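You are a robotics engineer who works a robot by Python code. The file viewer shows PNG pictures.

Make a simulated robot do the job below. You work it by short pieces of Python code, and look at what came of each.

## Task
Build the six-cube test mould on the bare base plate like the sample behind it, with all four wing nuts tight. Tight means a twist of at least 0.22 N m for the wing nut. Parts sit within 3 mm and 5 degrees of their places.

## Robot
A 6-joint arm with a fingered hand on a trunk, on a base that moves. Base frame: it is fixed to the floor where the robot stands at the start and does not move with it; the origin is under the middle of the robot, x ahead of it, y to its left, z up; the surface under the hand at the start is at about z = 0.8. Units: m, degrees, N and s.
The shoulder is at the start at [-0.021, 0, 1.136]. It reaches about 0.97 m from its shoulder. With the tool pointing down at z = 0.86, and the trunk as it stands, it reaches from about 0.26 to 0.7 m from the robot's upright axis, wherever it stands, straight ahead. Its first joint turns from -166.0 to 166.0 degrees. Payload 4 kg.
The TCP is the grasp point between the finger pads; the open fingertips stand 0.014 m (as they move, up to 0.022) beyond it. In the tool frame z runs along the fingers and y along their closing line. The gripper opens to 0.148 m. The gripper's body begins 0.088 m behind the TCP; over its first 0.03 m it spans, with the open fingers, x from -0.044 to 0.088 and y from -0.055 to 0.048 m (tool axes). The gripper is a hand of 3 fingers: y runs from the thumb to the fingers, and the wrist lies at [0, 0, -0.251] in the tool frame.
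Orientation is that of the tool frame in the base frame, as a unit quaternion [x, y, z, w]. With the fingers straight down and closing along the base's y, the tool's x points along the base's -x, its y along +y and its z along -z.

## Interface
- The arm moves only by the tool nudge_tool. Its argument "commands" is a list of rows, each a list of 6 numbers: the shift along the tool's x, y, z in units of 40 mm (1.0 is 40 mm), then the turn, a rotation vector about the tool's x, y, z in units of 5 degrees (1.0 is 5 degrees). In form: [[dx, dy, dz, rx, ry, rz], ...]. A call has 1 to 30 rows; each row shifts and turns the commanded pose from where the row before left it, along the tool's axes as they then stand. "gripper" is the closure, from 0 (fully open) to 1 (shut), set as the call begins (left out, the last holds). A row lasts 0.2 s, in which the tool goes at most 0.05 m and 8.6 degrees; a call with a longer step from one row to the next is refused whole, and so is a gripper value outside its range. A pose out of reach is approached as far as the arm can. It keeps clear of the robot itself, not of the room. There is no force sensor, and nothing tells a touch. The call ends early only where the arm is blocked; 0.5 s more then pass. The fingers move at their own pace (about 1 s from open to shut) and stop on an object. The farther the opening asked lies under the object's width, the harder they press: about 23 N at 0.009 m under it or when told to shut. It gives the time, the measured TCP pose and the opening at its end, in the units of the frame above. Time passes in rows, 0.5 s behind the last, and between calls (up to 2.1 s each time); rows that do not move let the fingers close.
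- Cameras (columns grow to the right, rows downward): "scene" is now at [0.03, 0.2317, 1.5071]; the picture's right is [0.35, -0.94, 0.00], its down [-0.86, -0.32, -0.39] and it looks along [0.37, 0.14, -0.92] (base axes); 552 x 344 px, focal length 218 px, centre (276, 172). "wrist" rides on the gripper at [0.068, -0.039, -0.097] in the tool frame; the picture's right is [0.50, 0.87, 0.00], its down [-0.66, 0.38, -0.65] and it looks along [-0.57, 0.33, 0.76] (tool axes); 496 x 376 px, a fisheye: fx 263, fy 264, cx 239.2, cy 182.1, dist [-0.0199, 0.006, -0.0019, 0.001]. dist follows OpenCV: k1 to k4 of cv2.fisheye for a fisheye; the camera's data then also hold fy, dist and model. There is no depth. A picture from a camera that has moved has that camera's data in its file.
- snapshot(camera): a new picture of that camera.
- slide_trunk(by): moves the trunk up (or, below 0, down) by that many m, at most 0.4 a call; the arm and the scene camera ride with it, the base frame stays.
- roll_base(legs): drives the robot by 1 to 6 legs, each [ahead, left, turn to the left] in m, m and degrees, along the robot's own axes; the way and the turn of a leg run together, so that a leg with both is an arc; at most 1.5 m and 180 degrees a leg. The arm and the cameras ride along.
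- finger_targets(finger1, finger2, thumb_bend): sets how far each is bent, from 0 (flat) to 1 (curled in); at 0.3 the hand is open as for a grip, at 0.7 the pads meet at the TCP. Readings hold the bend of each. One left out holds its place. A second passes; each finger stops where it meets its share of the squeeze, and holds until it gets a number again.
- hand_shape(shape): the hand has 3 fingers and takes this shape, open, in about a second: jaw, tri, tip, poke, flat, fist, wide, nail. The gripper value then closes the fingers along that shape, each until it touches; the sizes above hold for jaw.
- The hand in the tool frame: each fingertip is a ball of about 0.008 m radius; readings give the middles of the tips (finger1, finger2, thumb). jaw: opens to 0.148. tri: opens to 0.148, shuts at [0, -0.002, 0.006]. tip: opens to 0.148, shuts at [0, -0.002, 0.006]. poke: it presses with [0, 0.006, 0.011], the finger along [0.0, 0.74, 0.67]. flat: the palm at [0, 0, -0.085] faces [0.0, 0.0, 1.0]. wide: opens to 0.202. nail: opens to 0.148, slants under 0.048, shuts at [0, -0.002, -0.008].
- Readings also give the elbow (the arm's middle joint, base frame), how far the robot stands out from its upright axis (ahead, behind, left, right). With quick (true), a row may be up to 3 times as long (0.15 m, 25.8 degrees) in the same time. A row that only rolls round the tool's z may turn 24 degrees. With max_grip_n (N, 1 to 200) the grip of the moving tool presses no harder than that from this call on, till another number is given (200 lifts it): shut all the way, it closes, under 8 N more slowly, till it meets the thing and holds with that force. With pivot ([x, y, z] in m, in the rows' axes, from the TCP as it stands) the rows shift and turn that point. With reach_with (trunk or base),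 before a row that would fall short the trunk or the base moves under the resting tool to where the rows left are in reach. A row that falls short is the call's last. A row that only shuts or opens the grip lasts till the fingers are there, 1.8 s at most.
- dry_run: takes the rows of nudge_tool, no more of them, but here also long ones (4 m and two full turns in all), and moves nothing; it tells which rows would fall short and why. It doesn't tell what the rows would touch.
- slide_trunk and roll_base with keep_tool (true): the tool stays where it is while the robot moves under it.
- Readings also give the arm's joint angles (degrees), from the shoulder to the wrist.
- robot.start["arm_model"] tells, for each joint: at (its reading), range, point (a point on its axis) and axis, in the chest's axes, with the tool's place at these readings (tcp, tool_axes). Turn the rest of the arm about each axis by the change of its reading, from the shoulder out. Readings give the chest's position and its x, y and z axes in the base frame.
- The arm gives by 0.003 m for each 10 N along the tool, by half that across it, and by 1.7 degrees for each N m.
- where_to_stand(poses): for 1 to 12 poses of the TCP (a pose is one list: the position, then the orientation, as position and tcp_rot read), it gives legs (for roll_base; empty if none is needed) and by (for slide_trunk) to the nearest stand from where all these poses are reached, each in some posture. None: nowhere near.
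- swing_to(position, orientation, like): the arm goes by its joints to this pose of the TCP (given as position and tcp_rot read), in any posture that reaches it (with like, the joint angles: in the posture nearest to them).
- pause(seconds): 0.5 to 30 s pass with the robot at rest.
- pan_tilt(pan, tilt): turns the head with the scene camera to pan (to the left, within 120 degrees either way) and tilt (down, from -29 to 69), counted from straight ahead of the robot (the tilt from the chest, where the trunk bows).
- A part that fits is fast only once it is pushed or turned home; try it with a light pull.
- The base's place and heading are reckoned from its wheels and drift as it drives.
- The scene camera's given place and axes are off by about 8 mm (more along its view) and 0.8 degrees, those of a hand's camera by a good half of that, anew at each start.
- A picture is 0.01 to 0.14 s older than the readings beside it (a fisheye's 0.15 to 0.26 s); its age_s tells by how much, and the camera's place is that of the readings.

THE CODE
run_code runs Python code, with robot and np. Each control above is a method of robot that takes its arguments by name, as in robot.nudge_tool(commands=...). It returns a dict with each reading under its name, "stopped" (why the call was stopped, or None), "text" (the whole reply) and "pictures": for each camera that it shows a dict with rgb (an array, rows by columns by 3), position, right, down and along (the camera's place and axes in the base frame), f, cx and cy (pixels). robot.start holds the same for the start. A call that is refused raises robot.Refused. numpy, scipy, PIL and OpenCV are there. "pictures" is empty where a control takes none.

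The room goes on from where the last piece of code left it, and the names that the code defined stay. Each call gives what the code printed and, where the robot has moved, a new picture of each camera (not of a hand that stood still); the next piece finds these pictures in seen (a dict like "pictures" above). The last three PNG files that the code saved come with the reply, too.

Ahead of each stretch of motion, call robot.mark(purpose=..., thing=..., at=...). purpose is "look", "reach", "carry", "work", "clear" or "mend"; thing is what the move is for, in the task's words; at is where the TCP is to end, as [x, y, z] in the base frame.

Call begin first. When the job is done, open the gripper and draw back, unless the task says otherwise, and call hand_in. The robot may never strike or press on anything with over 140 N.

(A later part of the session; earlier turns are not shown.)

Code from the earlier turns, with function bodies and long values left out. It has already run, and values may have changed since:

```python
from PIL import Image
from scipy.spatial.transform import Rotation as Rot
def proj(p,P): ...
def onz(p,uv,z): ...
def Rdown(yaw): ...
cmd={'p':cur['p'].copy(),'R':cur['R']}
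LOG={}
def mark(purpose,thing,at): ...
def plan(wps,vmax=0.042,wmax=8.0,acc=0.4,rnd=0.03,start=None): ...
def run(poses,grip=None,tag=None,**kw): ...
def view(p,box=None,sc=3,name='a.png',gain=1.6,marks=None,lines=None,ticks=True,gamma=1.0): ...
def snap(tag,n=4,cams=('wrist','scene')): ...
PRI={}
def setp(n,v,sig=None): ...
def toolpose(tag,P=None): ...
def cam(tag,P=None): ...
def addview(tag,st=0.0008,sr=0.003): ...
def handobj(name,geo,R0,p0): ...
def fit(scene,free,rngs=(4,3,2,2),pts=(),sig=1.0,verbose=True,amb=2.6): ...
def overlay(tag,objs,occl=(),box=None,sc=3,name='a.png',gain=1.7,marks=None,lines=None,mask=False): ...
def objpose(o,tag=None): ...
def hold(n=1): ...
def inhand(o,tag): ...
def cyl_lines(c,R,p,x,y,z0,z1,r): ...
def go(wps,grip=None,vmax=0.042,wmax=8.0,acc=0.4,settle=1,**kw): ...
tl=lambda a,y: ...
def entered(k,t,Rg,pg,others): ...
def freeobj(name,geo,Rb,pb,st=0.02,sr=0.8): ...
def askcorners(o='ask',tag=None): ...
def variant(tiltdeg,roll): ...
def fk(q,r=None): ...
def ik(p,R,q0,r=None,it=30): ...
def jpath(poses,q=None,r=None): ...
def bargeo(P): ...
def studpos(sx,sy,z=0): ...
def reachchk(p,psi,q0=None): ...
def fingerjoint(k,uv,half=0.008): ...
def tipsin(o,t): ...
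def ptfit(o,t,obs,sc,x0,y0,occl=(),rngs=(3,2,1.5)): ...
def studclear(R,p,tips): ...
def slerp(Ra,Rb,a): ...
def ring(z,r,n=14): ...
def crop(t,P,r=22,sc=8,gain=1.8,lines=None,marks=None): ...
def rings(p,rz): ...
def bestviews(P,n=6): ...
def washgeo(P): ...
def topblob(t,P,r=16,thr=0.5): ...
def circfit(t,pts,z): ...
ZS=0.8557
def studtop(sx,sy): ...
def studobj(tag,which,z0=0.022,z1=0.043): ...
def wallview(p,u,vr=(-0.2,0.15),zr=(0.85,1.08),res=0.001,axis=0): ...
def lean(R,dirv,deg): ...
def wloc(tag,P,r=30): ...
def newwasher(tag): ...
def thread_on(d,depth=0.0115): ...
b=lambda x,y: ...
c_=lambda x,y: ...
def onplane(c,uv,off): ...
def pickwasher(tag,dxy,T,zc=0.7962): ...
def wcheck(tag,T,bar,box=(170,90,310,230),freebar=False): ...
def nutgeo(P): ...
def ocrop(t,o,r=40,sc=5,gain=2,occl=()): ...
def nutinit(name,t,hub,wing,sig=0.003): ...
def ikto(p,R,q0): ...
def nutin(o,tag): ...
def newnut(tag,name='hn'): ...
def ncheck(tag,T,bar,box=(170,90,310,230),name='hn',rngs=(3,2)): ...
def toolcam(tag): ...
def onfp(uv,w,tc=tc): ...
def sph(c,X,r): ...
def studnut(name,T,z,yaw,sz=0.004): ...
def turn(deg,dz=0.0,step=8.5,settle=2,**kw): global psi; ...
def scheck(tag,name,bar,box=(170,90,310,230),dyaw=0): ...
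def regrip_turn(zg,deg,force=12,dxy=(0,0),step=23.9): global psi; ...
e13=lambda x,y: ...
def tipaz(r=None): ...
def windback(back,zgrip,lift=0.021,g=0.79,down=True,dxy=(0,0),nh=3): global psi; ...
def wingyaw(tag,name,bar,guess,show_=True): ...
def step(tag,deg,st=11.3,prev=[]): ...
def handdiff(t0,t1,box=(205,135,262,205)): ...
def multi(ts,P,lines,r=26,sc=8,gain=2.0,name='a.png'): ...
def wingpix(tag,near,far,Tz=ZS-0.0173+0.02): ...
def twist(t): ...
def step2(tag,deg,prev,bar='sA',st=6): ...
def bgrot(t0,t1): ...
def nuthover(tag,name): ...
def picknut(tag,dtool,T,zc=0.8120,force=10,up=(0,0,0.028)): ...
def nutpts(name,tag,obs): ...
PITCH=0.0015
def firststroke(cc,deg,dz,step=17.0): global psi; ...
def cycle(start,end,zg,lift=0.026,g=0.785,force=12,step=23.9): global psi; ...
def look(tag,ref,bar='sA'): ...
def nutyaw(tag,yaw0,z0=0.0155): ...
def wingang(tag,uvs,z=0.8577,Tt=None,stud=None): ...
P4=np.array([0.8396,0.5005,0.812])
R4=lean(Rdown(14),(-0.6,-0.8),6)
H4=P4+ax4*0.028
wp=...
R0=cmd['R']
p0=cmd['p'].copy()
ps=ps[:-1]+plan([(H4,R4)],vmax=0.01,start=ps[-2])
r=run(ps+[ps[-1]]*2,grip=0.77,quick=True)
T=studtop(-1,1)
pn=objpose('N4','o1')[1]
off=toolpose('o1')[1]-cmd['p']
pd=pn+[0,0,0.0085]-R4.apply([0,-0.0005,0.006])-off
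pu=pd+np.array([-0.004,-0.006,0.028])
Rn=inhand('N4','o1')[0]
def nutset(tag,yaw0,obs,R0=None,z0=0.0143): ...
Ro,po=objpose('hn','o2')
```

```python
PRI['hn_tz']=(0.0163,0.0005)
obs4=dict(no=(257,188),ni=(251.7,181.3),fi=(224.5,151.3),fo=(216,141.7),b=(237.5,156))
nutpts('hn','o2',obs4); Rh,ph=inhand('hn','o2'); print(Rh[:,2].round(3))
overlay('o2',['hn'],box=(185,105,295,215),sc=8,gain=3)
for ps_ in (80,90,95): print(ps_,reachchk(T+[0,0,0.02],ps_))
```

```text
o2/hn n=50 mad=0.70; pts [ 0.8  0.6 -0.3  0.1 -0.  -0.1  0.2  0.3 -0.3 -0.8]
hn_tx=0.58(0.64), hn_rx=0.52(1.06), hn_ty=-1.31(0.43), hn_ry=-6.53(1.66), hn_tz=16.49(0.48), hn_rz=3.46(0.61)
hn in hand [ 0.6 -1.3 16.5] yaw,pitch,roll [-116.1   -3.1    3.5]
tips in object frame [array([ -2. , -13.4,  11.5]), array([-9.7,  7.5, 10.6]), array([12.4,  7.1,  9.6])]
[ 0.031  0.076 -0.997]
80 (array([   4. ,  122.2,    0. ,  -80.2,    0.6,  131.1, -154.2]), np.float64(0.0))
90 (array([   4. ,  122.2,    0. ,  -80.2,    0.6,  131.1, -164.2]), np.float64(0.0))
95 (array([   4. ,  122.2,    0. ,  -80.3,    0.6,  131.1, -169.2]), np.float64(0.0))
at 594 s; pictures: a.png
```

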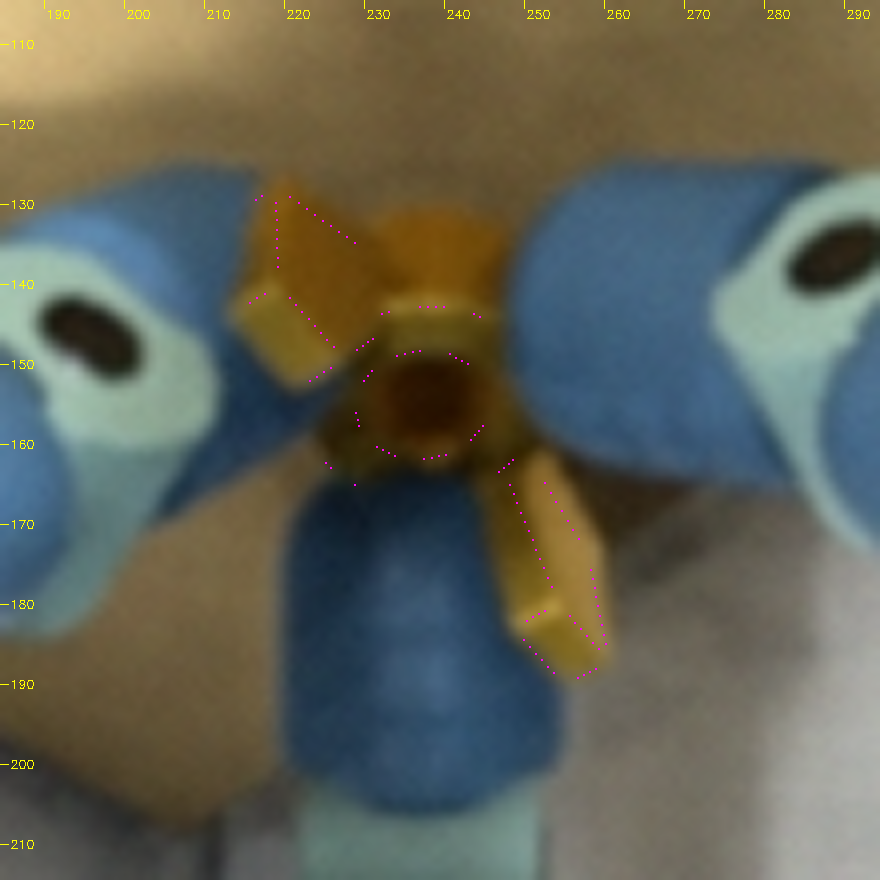

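```python
def upright(psi_,Rh,frac=1.0):
    R=Rdown(psi_); a=R.apply(Rh[:,2]); w=np.cross(a,[0,0,1.]); return Rot.from_rotvec(w*frac)*R
Rt=upright(90,Rh,0.75); pt=T+[0,0,0.004]-Rt.apply(ph)-np.array([0.001,-0.0005,0.0022]); print(pt,Rt.apply([0,0,-1]).round(3))
wp=[(np.array([0.80,0.455,0.885]),lean(Rdown(28),(-0.6,-0.8),4)),(pt+[0.012,0.014,0.014],Rt),(pt,Rt)]
ps=plan(wp,vmax=0.03,wmax=8,acc=0.35); ps=ps[:-1]+plan([(pt,Rt)],vmax=0.005,start=ps[-2]); print(len(ps))
r=run(ps+[ps[-1]]*2); psi=90; print(tipaz())
PRI['hn_tz']=(0.0163,0.0007)
ncheck('o3',T,'sB',rngs=(2,1.5))
```

```text
[0.6663 0.3013 0.874 ] [0.057 0.023 0.998]
16
t=597.6 stop=None p=[0.6655 0.3    0.8753] yaw=90.18 err_mm=[-0.7 -1.2  1.3] err_deg=[-0.04 -0.12  0.22] open=0.0125 bend=[0.66, 0.68, 0.66] j=[3.6, 35.9, 0.0, 101.7, 0.0, 38.9, -164.4]
('r', array([14.1, 11.2, 14.8]), 'lat', array([0.2, 0.8, 0. ]), 'z', array([6. , 6. , 5.8]))
o3/wN n=165 mad=0.23; o3/wM n=198 mad=0.60; o3/wF n=118 mad=0.56; o3/pl n=33 mad=0.30; o3/sB n=88 mad=0.48; 
o3/hn n=49 mad=0.24; 
nut - stud top (mm) [-1.11 -0.88  3.12] axis [0.033 0.055 0.998] yaw -25.5
hn in hand [ 1.6 -0.4 16.4] yaw,pitch,roll [-115.8   -2.2   -0.9]
at 598 s; pictures: scene, wrist, a.png
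```

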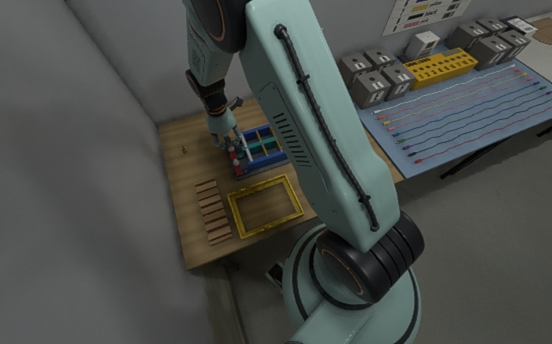

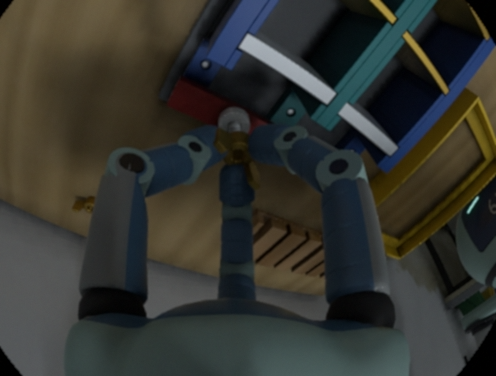

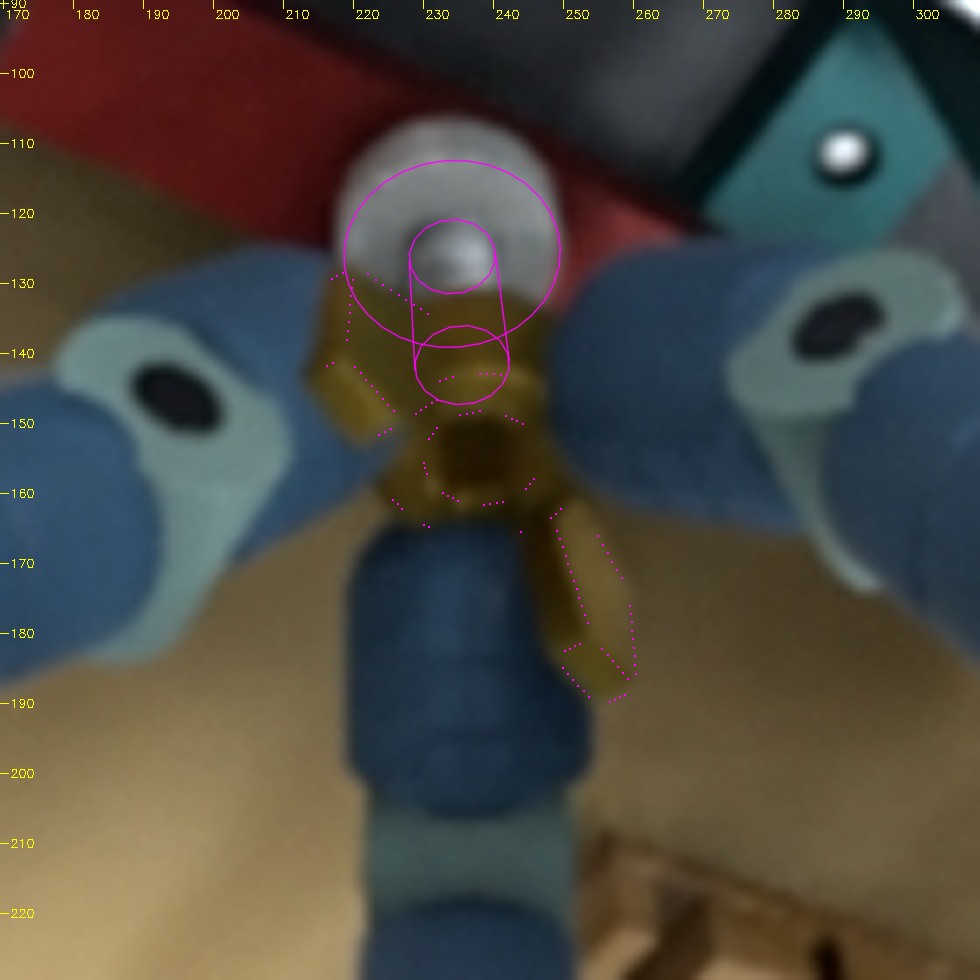

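```python
def nutlines(Ro,po):
    L=[]
    th=np.linspace(0,2*np.pi,40)
    for r_,z_ in [(0.008,0),(0.008,0.0098),(0.0045,0.0098),(0.0045,0)]:
        L.append(po+(np.c_[r_*np.cos(th),r_*np.sin(th),np.full(40,z_)])@Ro.T)
    return L
ims=[]
for t,g in (('o2',3),('o3',3.2)):
    R_,p_=toolpose(t); R2,p2=inhand('hn','o3')
    row=[view(cam(t),box=(208,120,268,195),sc=7,gain=g,name=None)]
    for (Ri,pi) in ((Rh,ph),(R2,p2)):
        row.append(view(cam(t),box=(208,120,268,195),sc=7,gain=g,name=None,lines=nutlines(R_@Ri,p_+R_@pi)))
    ims.append(np.hstack(row))
Image.fromarray(np.vstack(ims)).save('a.png')
```

```text
at 598 s; pictures: a.png
```

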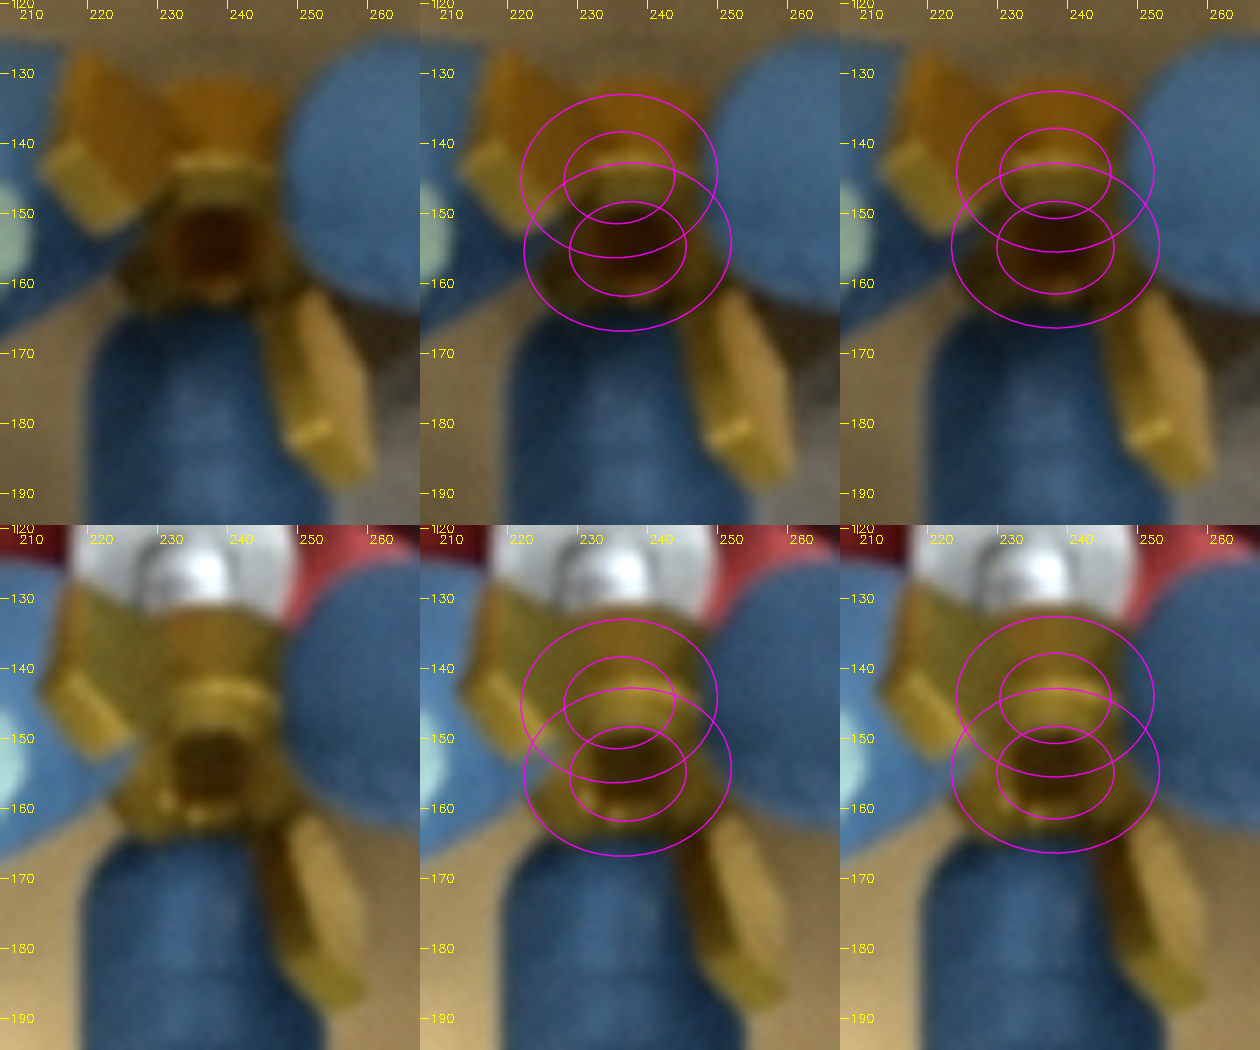

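```python
TRF=studtop(1,1)
c=cam('m28'); s=onz(c,np.array([[236.7,167.7]]),ZS)[0]; print((s-TRF)*1000)
a=view(c,box=(205,115,265,190),sc=7,gain=2.4,name=None,lines=nutlines(np.eye(3),s+[0,0,-0.0181]))
Ro,po=objpose('N4','o1'); b=view(cam('o1'),box=(205,95,265,170),sc=7,gain=4,name=None,lines=nutlines(Ro,po))
c=cam('m19'); s=onz(c,np.array([[235.2,169.3]]),ZS)[0]
d=view(c,box=(205,115,265,190),sc=7,gain=2.4,name=None,lines=nutlines(np.eye(3),s+[0,0,-0.0168]))
Image.fromarray(np.vstack([np.hstack([a,b,d]),np.hstack([view(cam('m28'),box=(205,115,265,190),sc=7,gain=2.4,name=None),view(cam('o1'),box=(205,95,265,170),sc=7,gain=4,name=None),view(c,box=(205,115,265,190),sc=7,gain=2.4,name=None)])])).save('a.png')
```

```text
[0.3127 0.2895 0.    ]
at 598 s; pictures: a.png
```

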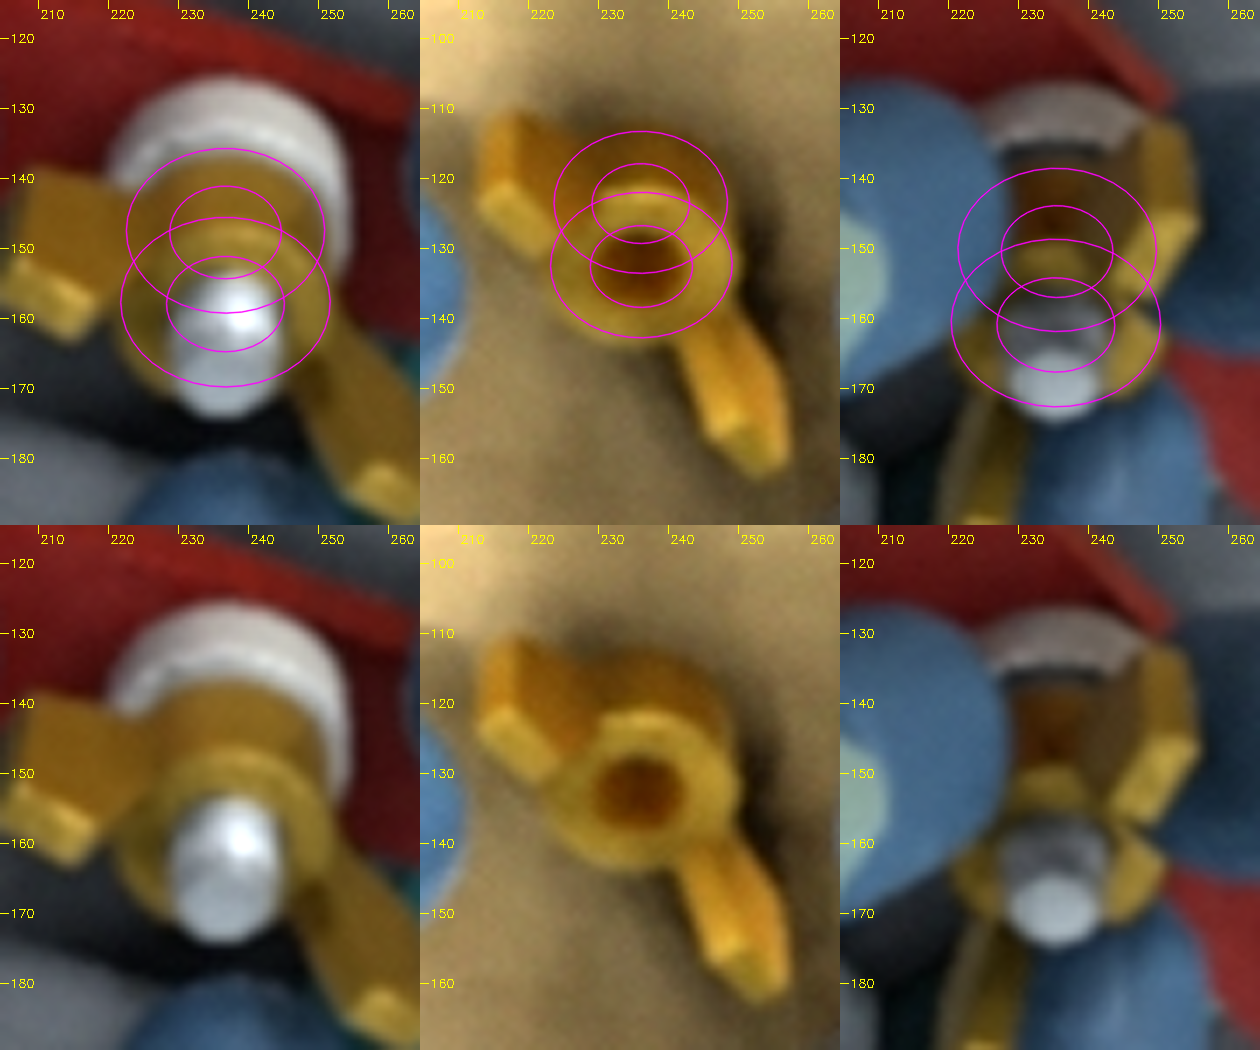

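```python
R2,p2=inhand('hn','o3'); pe=p2+np.array([0.0003,-0.0002,0]); 
Rn_=Rot.from_rotvec(np.cross([0,0,1],[0.02,-0.028,0]))*Rdown(90); print(Rn_.apply([0,0,-1]).round(3))
Rm,pm=toolpose('o3'); nb=pm+Rm@pe; d=T+[0,0,0.001]-nb; print(d*1000)
pnew=cmd['p']+cmd['R'].apply(pe)+d-Rn_.apply(pe)
go([(pnew,Rn_)],vmax=0.003,wmax=2.5,acc=1,settle=2)
ncheck('o4',T,'sB',rngs=(2,1.5))
```

```text
[ 0.02  -0.028  0.999]
[ 0.913   1.1792 -2.1121]
t=598.7 stop=None p=[0.6651 0.3014 0.8741] yaw=90.23 err_mm=[-1.5 -0.2  2.1] err_deg=[-0.09  0.08  0.22] open=0.0125 bend=[0.66, 0.68, 0.66] j=[4.7, 34.9, 0.0, 104.2, 4.1, 34.7, -168.9]
o4/wN n=167 mad=0.22; o4/wM n=204 mad=0.57; o4/wF n=109 mad=0.48; o4/pl n=32 mad=0.43; o4/sB n=89 mad=0.41; 
o4/hn n=51 mad=0.41; 
nut - stud top (mm) [0.11 0.45 1.3 ] axis [-0.006  0.016  1.   ] yaw -25.6
hn in hand [ 1.9 -0.6 16.4] yaw,pitch,roll [-115.9   -2.7   -1.3]
at 599 s; pictures: scene, wrist, a.png
```

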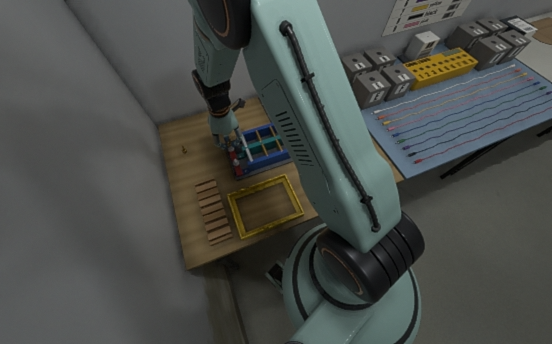

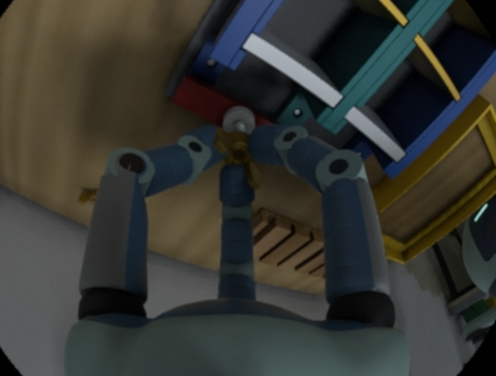

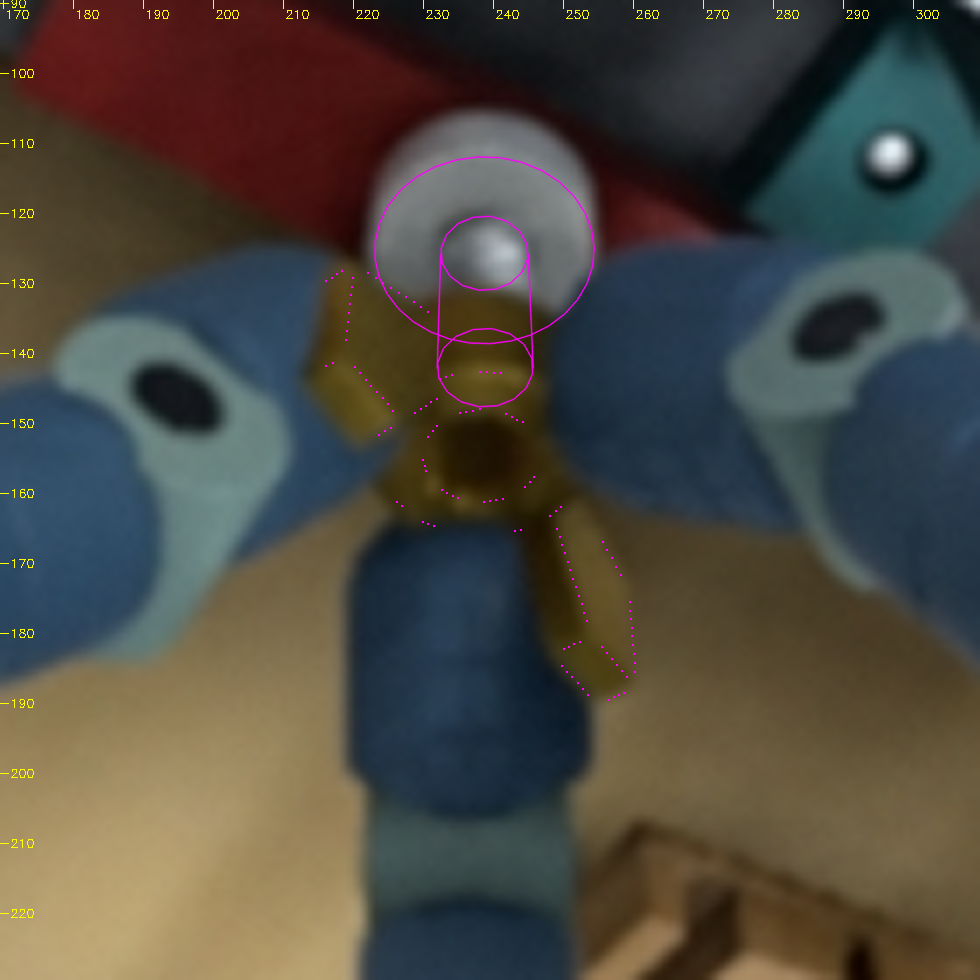

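```python
go([(cmd['p']+[0,-0.0003,-0.0095],cmd['R'])],vmax=0.003,acc=0.6,settle=2); print(tipaz())
ncheck('o5',T,'sB',rngs=(2,1.5))
```

```text
t=599.9 stop=None p=[0.6661 0.3006 0.8641] yaw=90.23 err_mm=[-0.5 -0.7  1.6] err_deg=[-0.09  0.08  0.22] open=0.0125 bend=[0.67, 0.68, 0.66] j=[4.7, 36.0, 0.0, 104.2, 4.2, 33.6, -169.0]
('r', array([14.1, 11.2, 14.8]), 'lat', array([0.2, 0.8, 0. ]), 'z', array([6. , 6. , 5.8]))
o5/wN n=160 mad=0.20; o5/wM n=211 mad=0.53; o5/wF n=109 mad=0.60; o5/pl n=34 mad=0.35; o5/sB n=82 mad=0.41; 
o5/hn n=49 mad=0.21; 
nut - stud top (mm) [-0.42  0.06 -8.28] axis [-0.004  0.014  1.   ] yaw -25.8
hn in hand [ 1.9 -0.7 16.4] yaw,pitch,roll [-116.1   -2.5   -1.4]
at 600 s; pictures: scene, wrist, a.png
```

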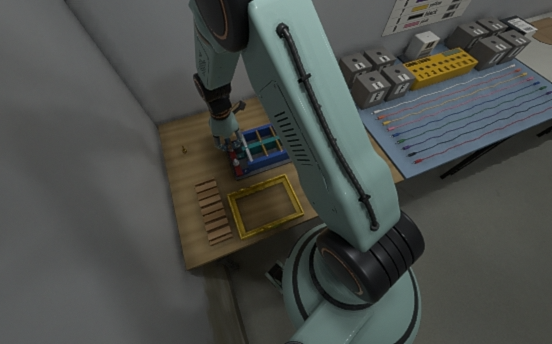

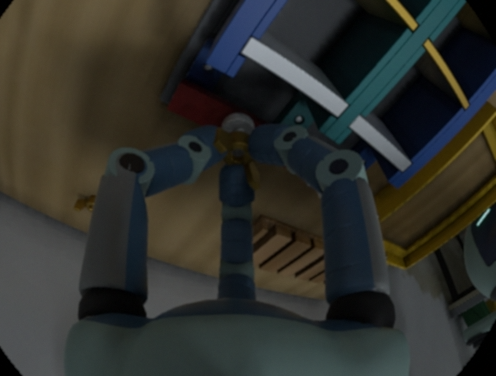

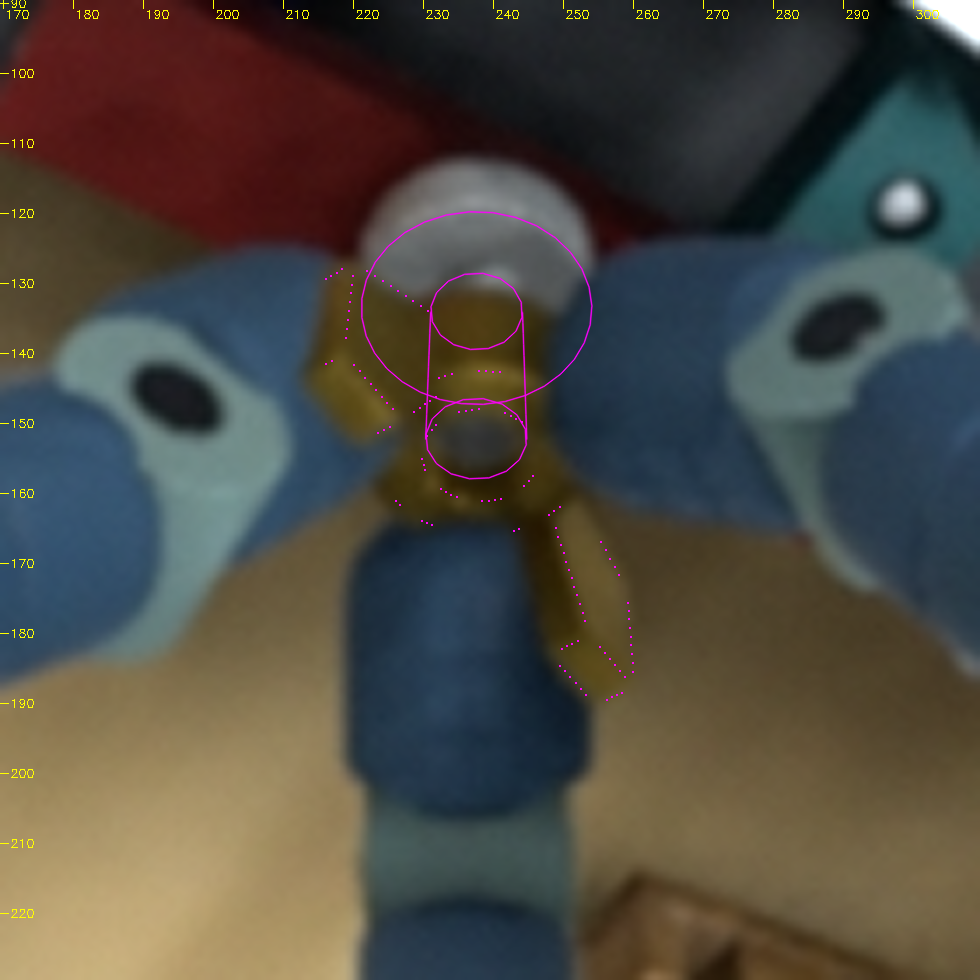

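```python
def firststroke2(cc,deg,dz,step=17.0):
    global psi
    R=cmd['R']; pe=cmd['p']+[0,0,dz]; ps=plan([(pe,R)],vmax=0.002,acc=1)
    off=R.inv().apply(np.r_[pe[:2]-cc,0]); Lq=(Rdown(psi).inv()*R).as_rotvec()
    n=int(np.ceil(deg/step)); w=np.r_[0.5,np.ones(n)]; w=np.cumsum(w)/w.sum()
    for a in w:
        Rk=Rdown(psi-deg*a)*Rot.from_rotvec(Lq*max(0,1-2*a)); o=Rk.apply(off*(1-a)); o[2]=0
        ps.append((np.r_[cc,pe[2]-PITCH*deg*a/360]+o,Rk))
    psi-=deg; r=run(ps+[ps[-1]]*2,quick=True,max_grip_n=12); print(tipaz())
print([twist(t) for t in('o3','o4','o5')])
offs=np.mean([toolpose(t)[1]-LOG[t]['cp'] for t in('o3','o4','o5')],0); CC=T[:2]-offs[:2]; print(CC,cmd['p'])
mark('work','wing nut',np.r_[CC,0.857])
firststroke2(CC,331,-0.0042); look('o6','o5','sB')
```

```text
[(np.float64(0.29), array([ 0.8, -0.3,  1.1])), (np.float64(0.32), array([1. , 0.2, 1.5])), (np.float64(0.31), array([0.4, 0.1, 1.4]))]
[0.6669 0.2998] [0.6666 0.3013 0.8625]
t=605.3 stop=None p=[0.665  0.2996 0.856 ] yaw=119.17 err_mm=[-1.9 -0.2 -0.9] err_deg=[-0.12  0.23  0.17] open=0.0121 bend=[0.67, 0.68, 0.66] j=[3.8, 36.5, 0.0, 104.8, 0.8, 32.0, 165.7]
('r', array([14.2, 11.2, 13.6]), 'lat', array([0.4, 0.8, 0.2]), 'z', array([6.4, 6. , 5.9]))
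twist (np.float64(0.49), array([-0.4,  1.4,  0.1])) hand - stud [-1.1  1.4  1.3]
at 605 s; pictures: scene, wrist, a.png
```

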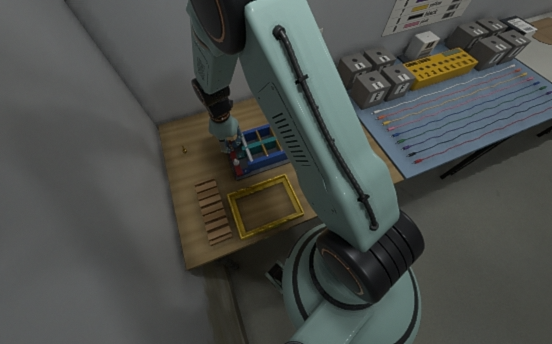

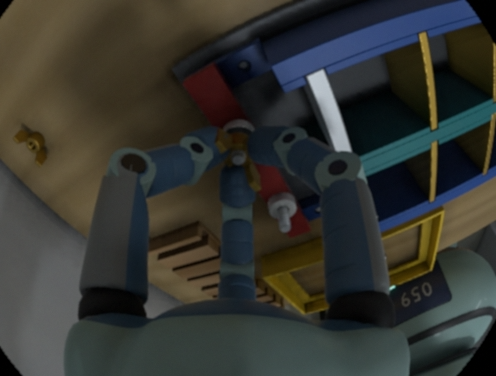

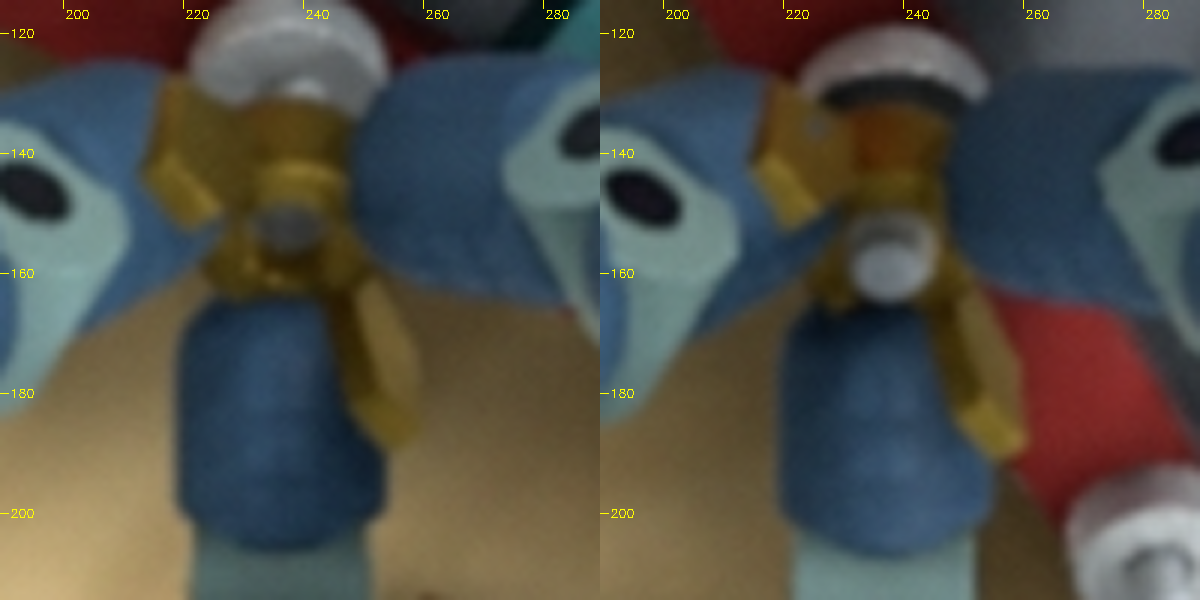

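```python
Image.fromarray(np.hstack([view(cam(t),box=(205,110,270,200),sc=5,gain=2.4,name=None) for t in ['o6','m16','m17','m18']])).save('b.png')
fit({'o6':(['hn'],[])},['hn_'],rngs=(2,1.5),amb=1.5); nutin('hn','o6'); Ro,po=objpose('hn','o6'); print((po-T)*1000,Ro[:,2],np.degrees(np.arctan2(Ro[1,0],Ro[0,0])))
overlay('o6',['hn'],box=(185,105,295,215),sc=8,gain=2.4,lines=cyl_lines(cam('o6'),np.eye(3),T,0,0,-0.018,0,0.0039)+rings(T+[0,0,-0.0181],[(0.0098,0)]))
```

```text
o6/hn n=47 mad=0.31; 
hn_tx=0.78(0.73), hn_rx=-2.92(3.35), hn_ty=-0.15(0.62), hn_ry=-4.97(2.55), hn_tz=16.30(0.66), hn_rz=3.20(1.68)
hn in hand [ 0.8 -0.1 16.3] yaw,pitch,roll [-115.5   -0.7    0.7]
[ -0.7372   0.8782 -14.9907] [-0.0003 -0.0152  0.9999] 3.9437885907721557
at 605 s; pictures: b.png, a.png
```

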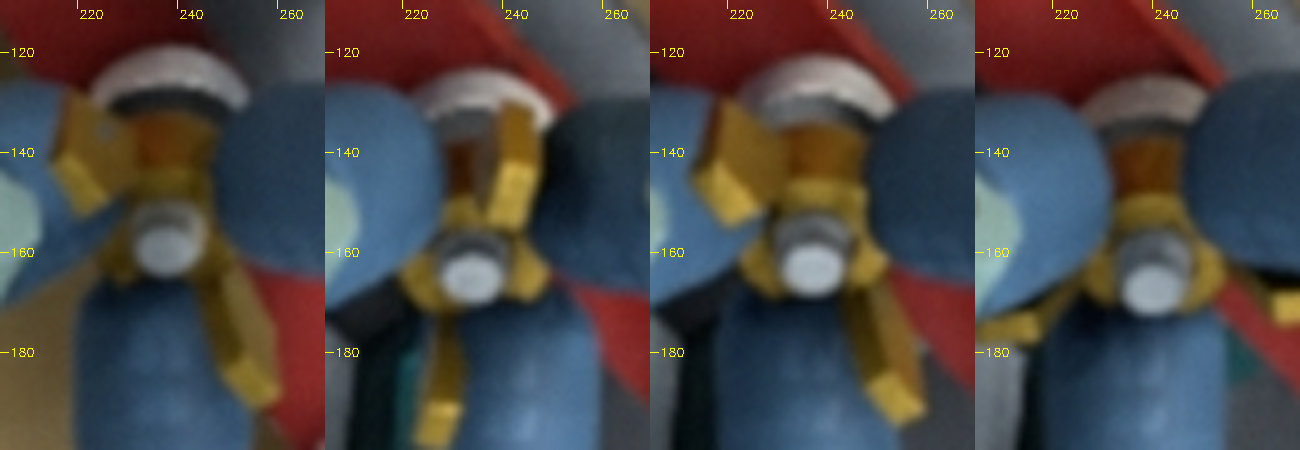

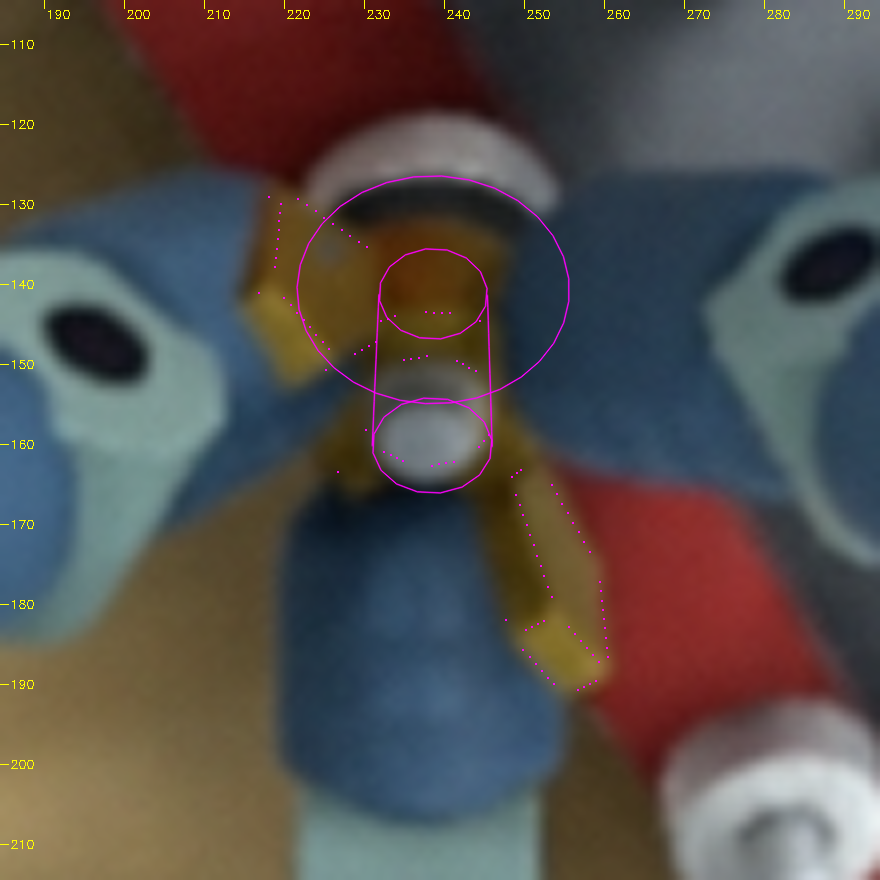

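```python
mark('work','wing nut',np.r_[CC,0.8542])
cycle(63,-241,0.8544); look('o7','o6','sB')
```

```text
t=610.8 stop=None p=[0.6655 0.3014 0.8542] yaw=63.34 err_mm=[-1.4  1.6 -0.2] err_deg=[0.   0.   0.34] open=0.0331 bend=[0.61, 0.61, 0.61] j=[3.8, 36.8, 0.0, 104.8, 0.8, 31.5, -138.5]
[310.0, -30.0] ('r', array([24.1, 23.9, 23. ]), 'lat', array([-0.4,  0. ,  0. ]), 'z', array([5.8, 5.4, 6.4]))
t=614.6 stop=None p=[0.6662 0.2983 0.8549] yaw=119.02 err_mm=[-0.7 -1.5  0.5] err_deg=[-0.23 -0.12  0.02] open=0.0169 bend=[0.67, 0.68, 0.65] j=[3.8, 36.9, 0.0, 104.7, 0.6, 31.5, 166.1]
('r', array([15.2, 12.7, 13.1]), 'lat', array([-2.5,  1.6,  0.2]), 'z', array([4.3, 5.1, 4. ]))
twist (np.float64(-0.18), array([ 1.1,  1.4, -0.3])) hand - stud [ 0.4  1.4 -1.6]
at 615 s; pictures: scene, wrist, a.png
```

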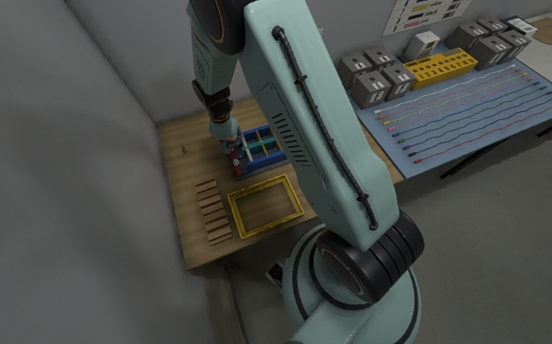

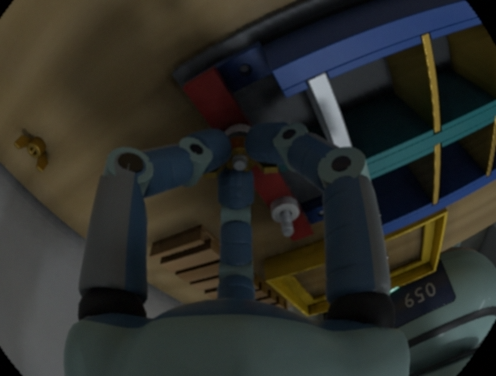

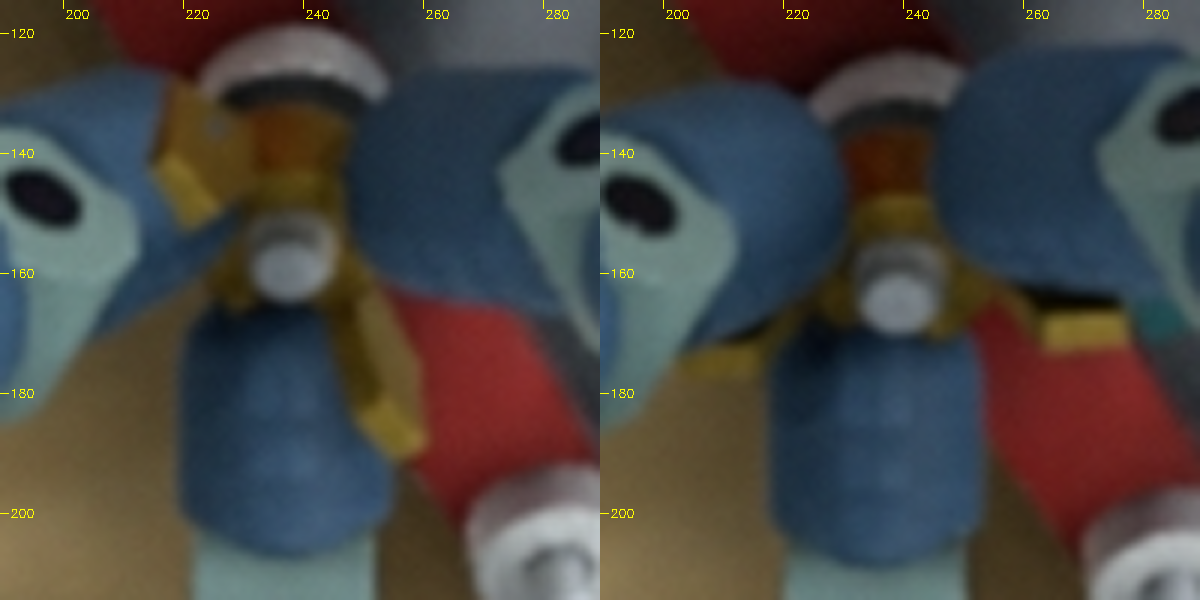

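```python
mark('work','wing nut',np.r_[CC,0.8532])
cycle(64,-241,0.8534); look('o8','o7','sB')
```

```text
t=620.2 stop=None p=[0.6657 0.3005 0.8542] yaw=64.39 err_mm=[-1.2  0.7  0.8] err_deg=[0.1  0.05 0.39] open=0.0317 bend=[0.61, 0.62, 0.61] j=[4.0, 36.9, 0.0, 104.8, 1.2, 31.4, -140.1]
[310.0, -30.0] ('r', array([24.1, 22.5, 23.7]), 'lat', array([-0.6, -0.6, -0.2]), 'z', array([6. , 5.9, 5.2]))
t=624.1 stop=None p=[0.6647 0.2987 0.8529] yaw=119.02 err_mm=[-2.2 -1.1 -0.5] err_deg=[ 0.09 -0.07  0.02] open=0.0089 bend=[0.68, 0.68, 0.67] j=[4.1, 36.9, 0.0, 105.0, 1.0, 31.2, 165.5]
('r', array([13. , 12.1, 15. ]), 'lat', array([ 1.3, -2.2, -0.4]), 'z', array([6.6, 5.8, 6.6]))
twist (np.float64(0.74), array([-1.6, -0.4, -1.8])) hand - stud [-2.3 -0.4 -4.1]
at 624 s; pictures: scene, wrist, a.png
```

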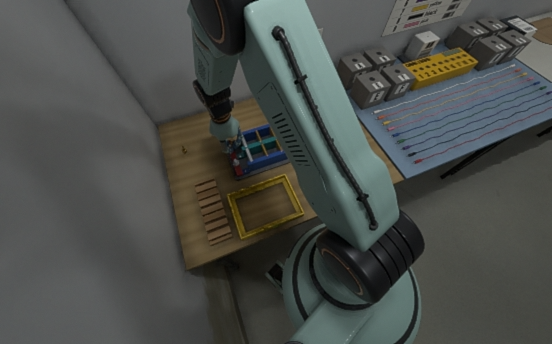

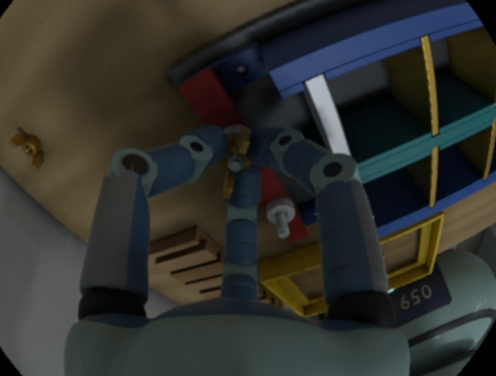

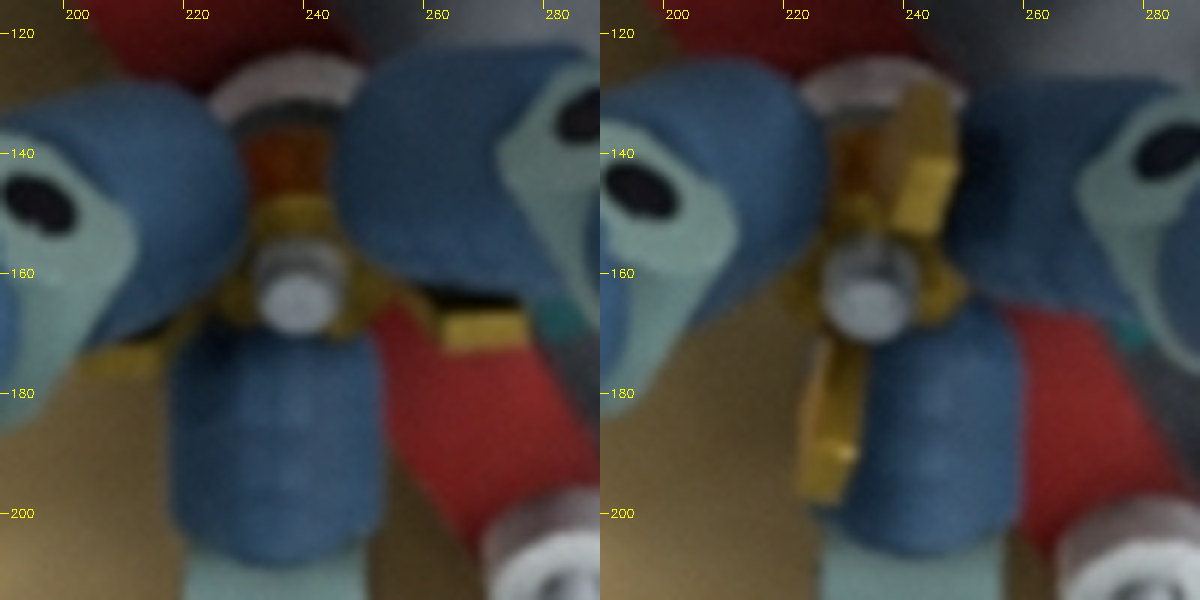

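```python
mark('work','wing nut',np.r_[CC,0.853])
cycle(69,-241,0.8530); look('o9','m19','sB')
```

```text
t=629.5 stop=None p=[0.6665 0.2988 0.8536] yaw=69.28 err_mm=[-0.4 -1.   0.6] err_deg=[-0.05  0.1   0.28] open=0.0331 bend=[0.61, 0.61, 0.61] j=[3.9, 37.1, 0.0, 104.6, 0.8, 31.5, -144.3]
[310.0, -20.0] ('r', array([24.1, 24.9, 23.5]), 'lat', array([ 0. , -0.1, -0.3]), 'z', array([6.2, 5.8, 6. ]))
t=633.7 stop=None p=[0.6657 0.3017 0.8519] yaw=118.91 err_mm=[-1.2  1.8 -1.1] err_deg=[-0.23 -0.12 -0.09] open=0.0092 bend=[0.66, 0.68, 0.68] j=[3.7, 37.1, 0.0, 104.7, 0.5, 31.1, 166.3]
('r', array([15.2, 11.6, 11.6]), 'lat', array([ 1.3, -1.2,  0. ]), 'z', array([6.5, 5.7, 6.3]))
twist (np.float64(-0.18), array([ 0.5,  2.5, -1.3])) hand - stud [-0.2  2.5 -4. ]
at 634 s; pictures: scene, wrist, a.png
```

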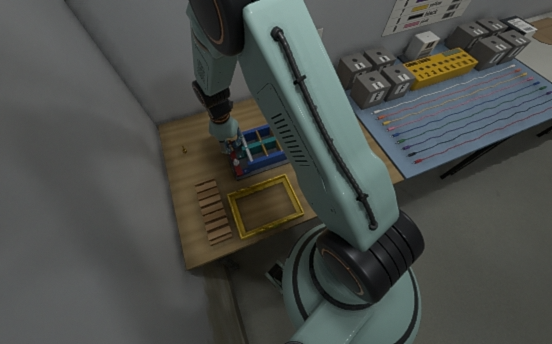

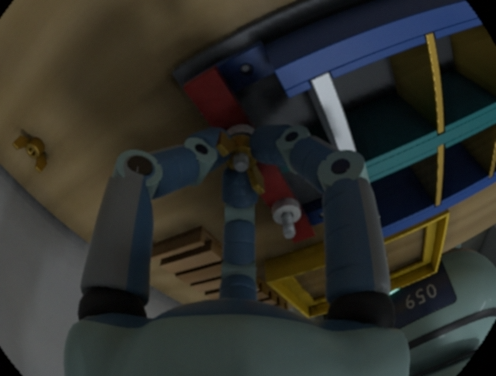

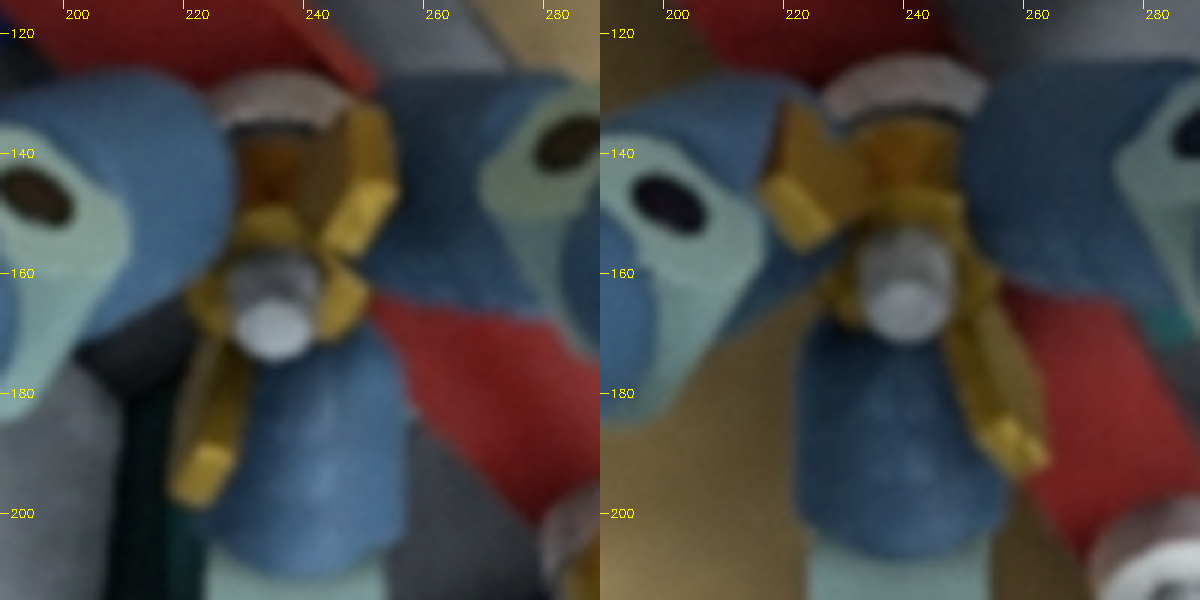

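```python
mark('work','wing nut',np.r_[CC,0.852])
cycle(63,-165,0.8521); look('o10','o7','sB')
```

```text
t=639.2 stop=None p=[0.6671 0.3011 0.8538] yaw=63.25 err_mm=[0.2 1.3 1.7] err_deg=[0.16 0.2  0.25] open=0.0325 bend=[0.62, 0.61, 0.61] j=[4.0, 37.2, 0.0, 104.4, 0.9, 31.7, -138.6]
[310.0, -30.0] ('r', array([23.6, 24.8, 24.6]), 'lat', array([ 0.2, -0.5,  0.6]), 'z', array([6.6, 5.1, 6. ]))
t=642.5 stop=None p=[0.6689 0.3009 0.8543] yaw=-165.20 err_mm=[2.  1.1 2.2] err_deg=[ 0.35 -0.1  -0.2 ] open=0.0106 bend=[0.7, 0.68, 0.67] j=[4.0, 37.0, 0.0, 104.6, 1.2, 31.3, 89.5]
('r', array([ 8.7, 12.5,  6.8]), 'lat', array([-3.3, -0.5,  0.4]), 'z', array([5.5, 5.1, 0.9]))
twist (np.float64(0.32), array([2.7, 1.7, 1.4])) hand - stud [ 2.   1.7 -2.2]
at 643 s; pictures: scene, wrist, a.png
```

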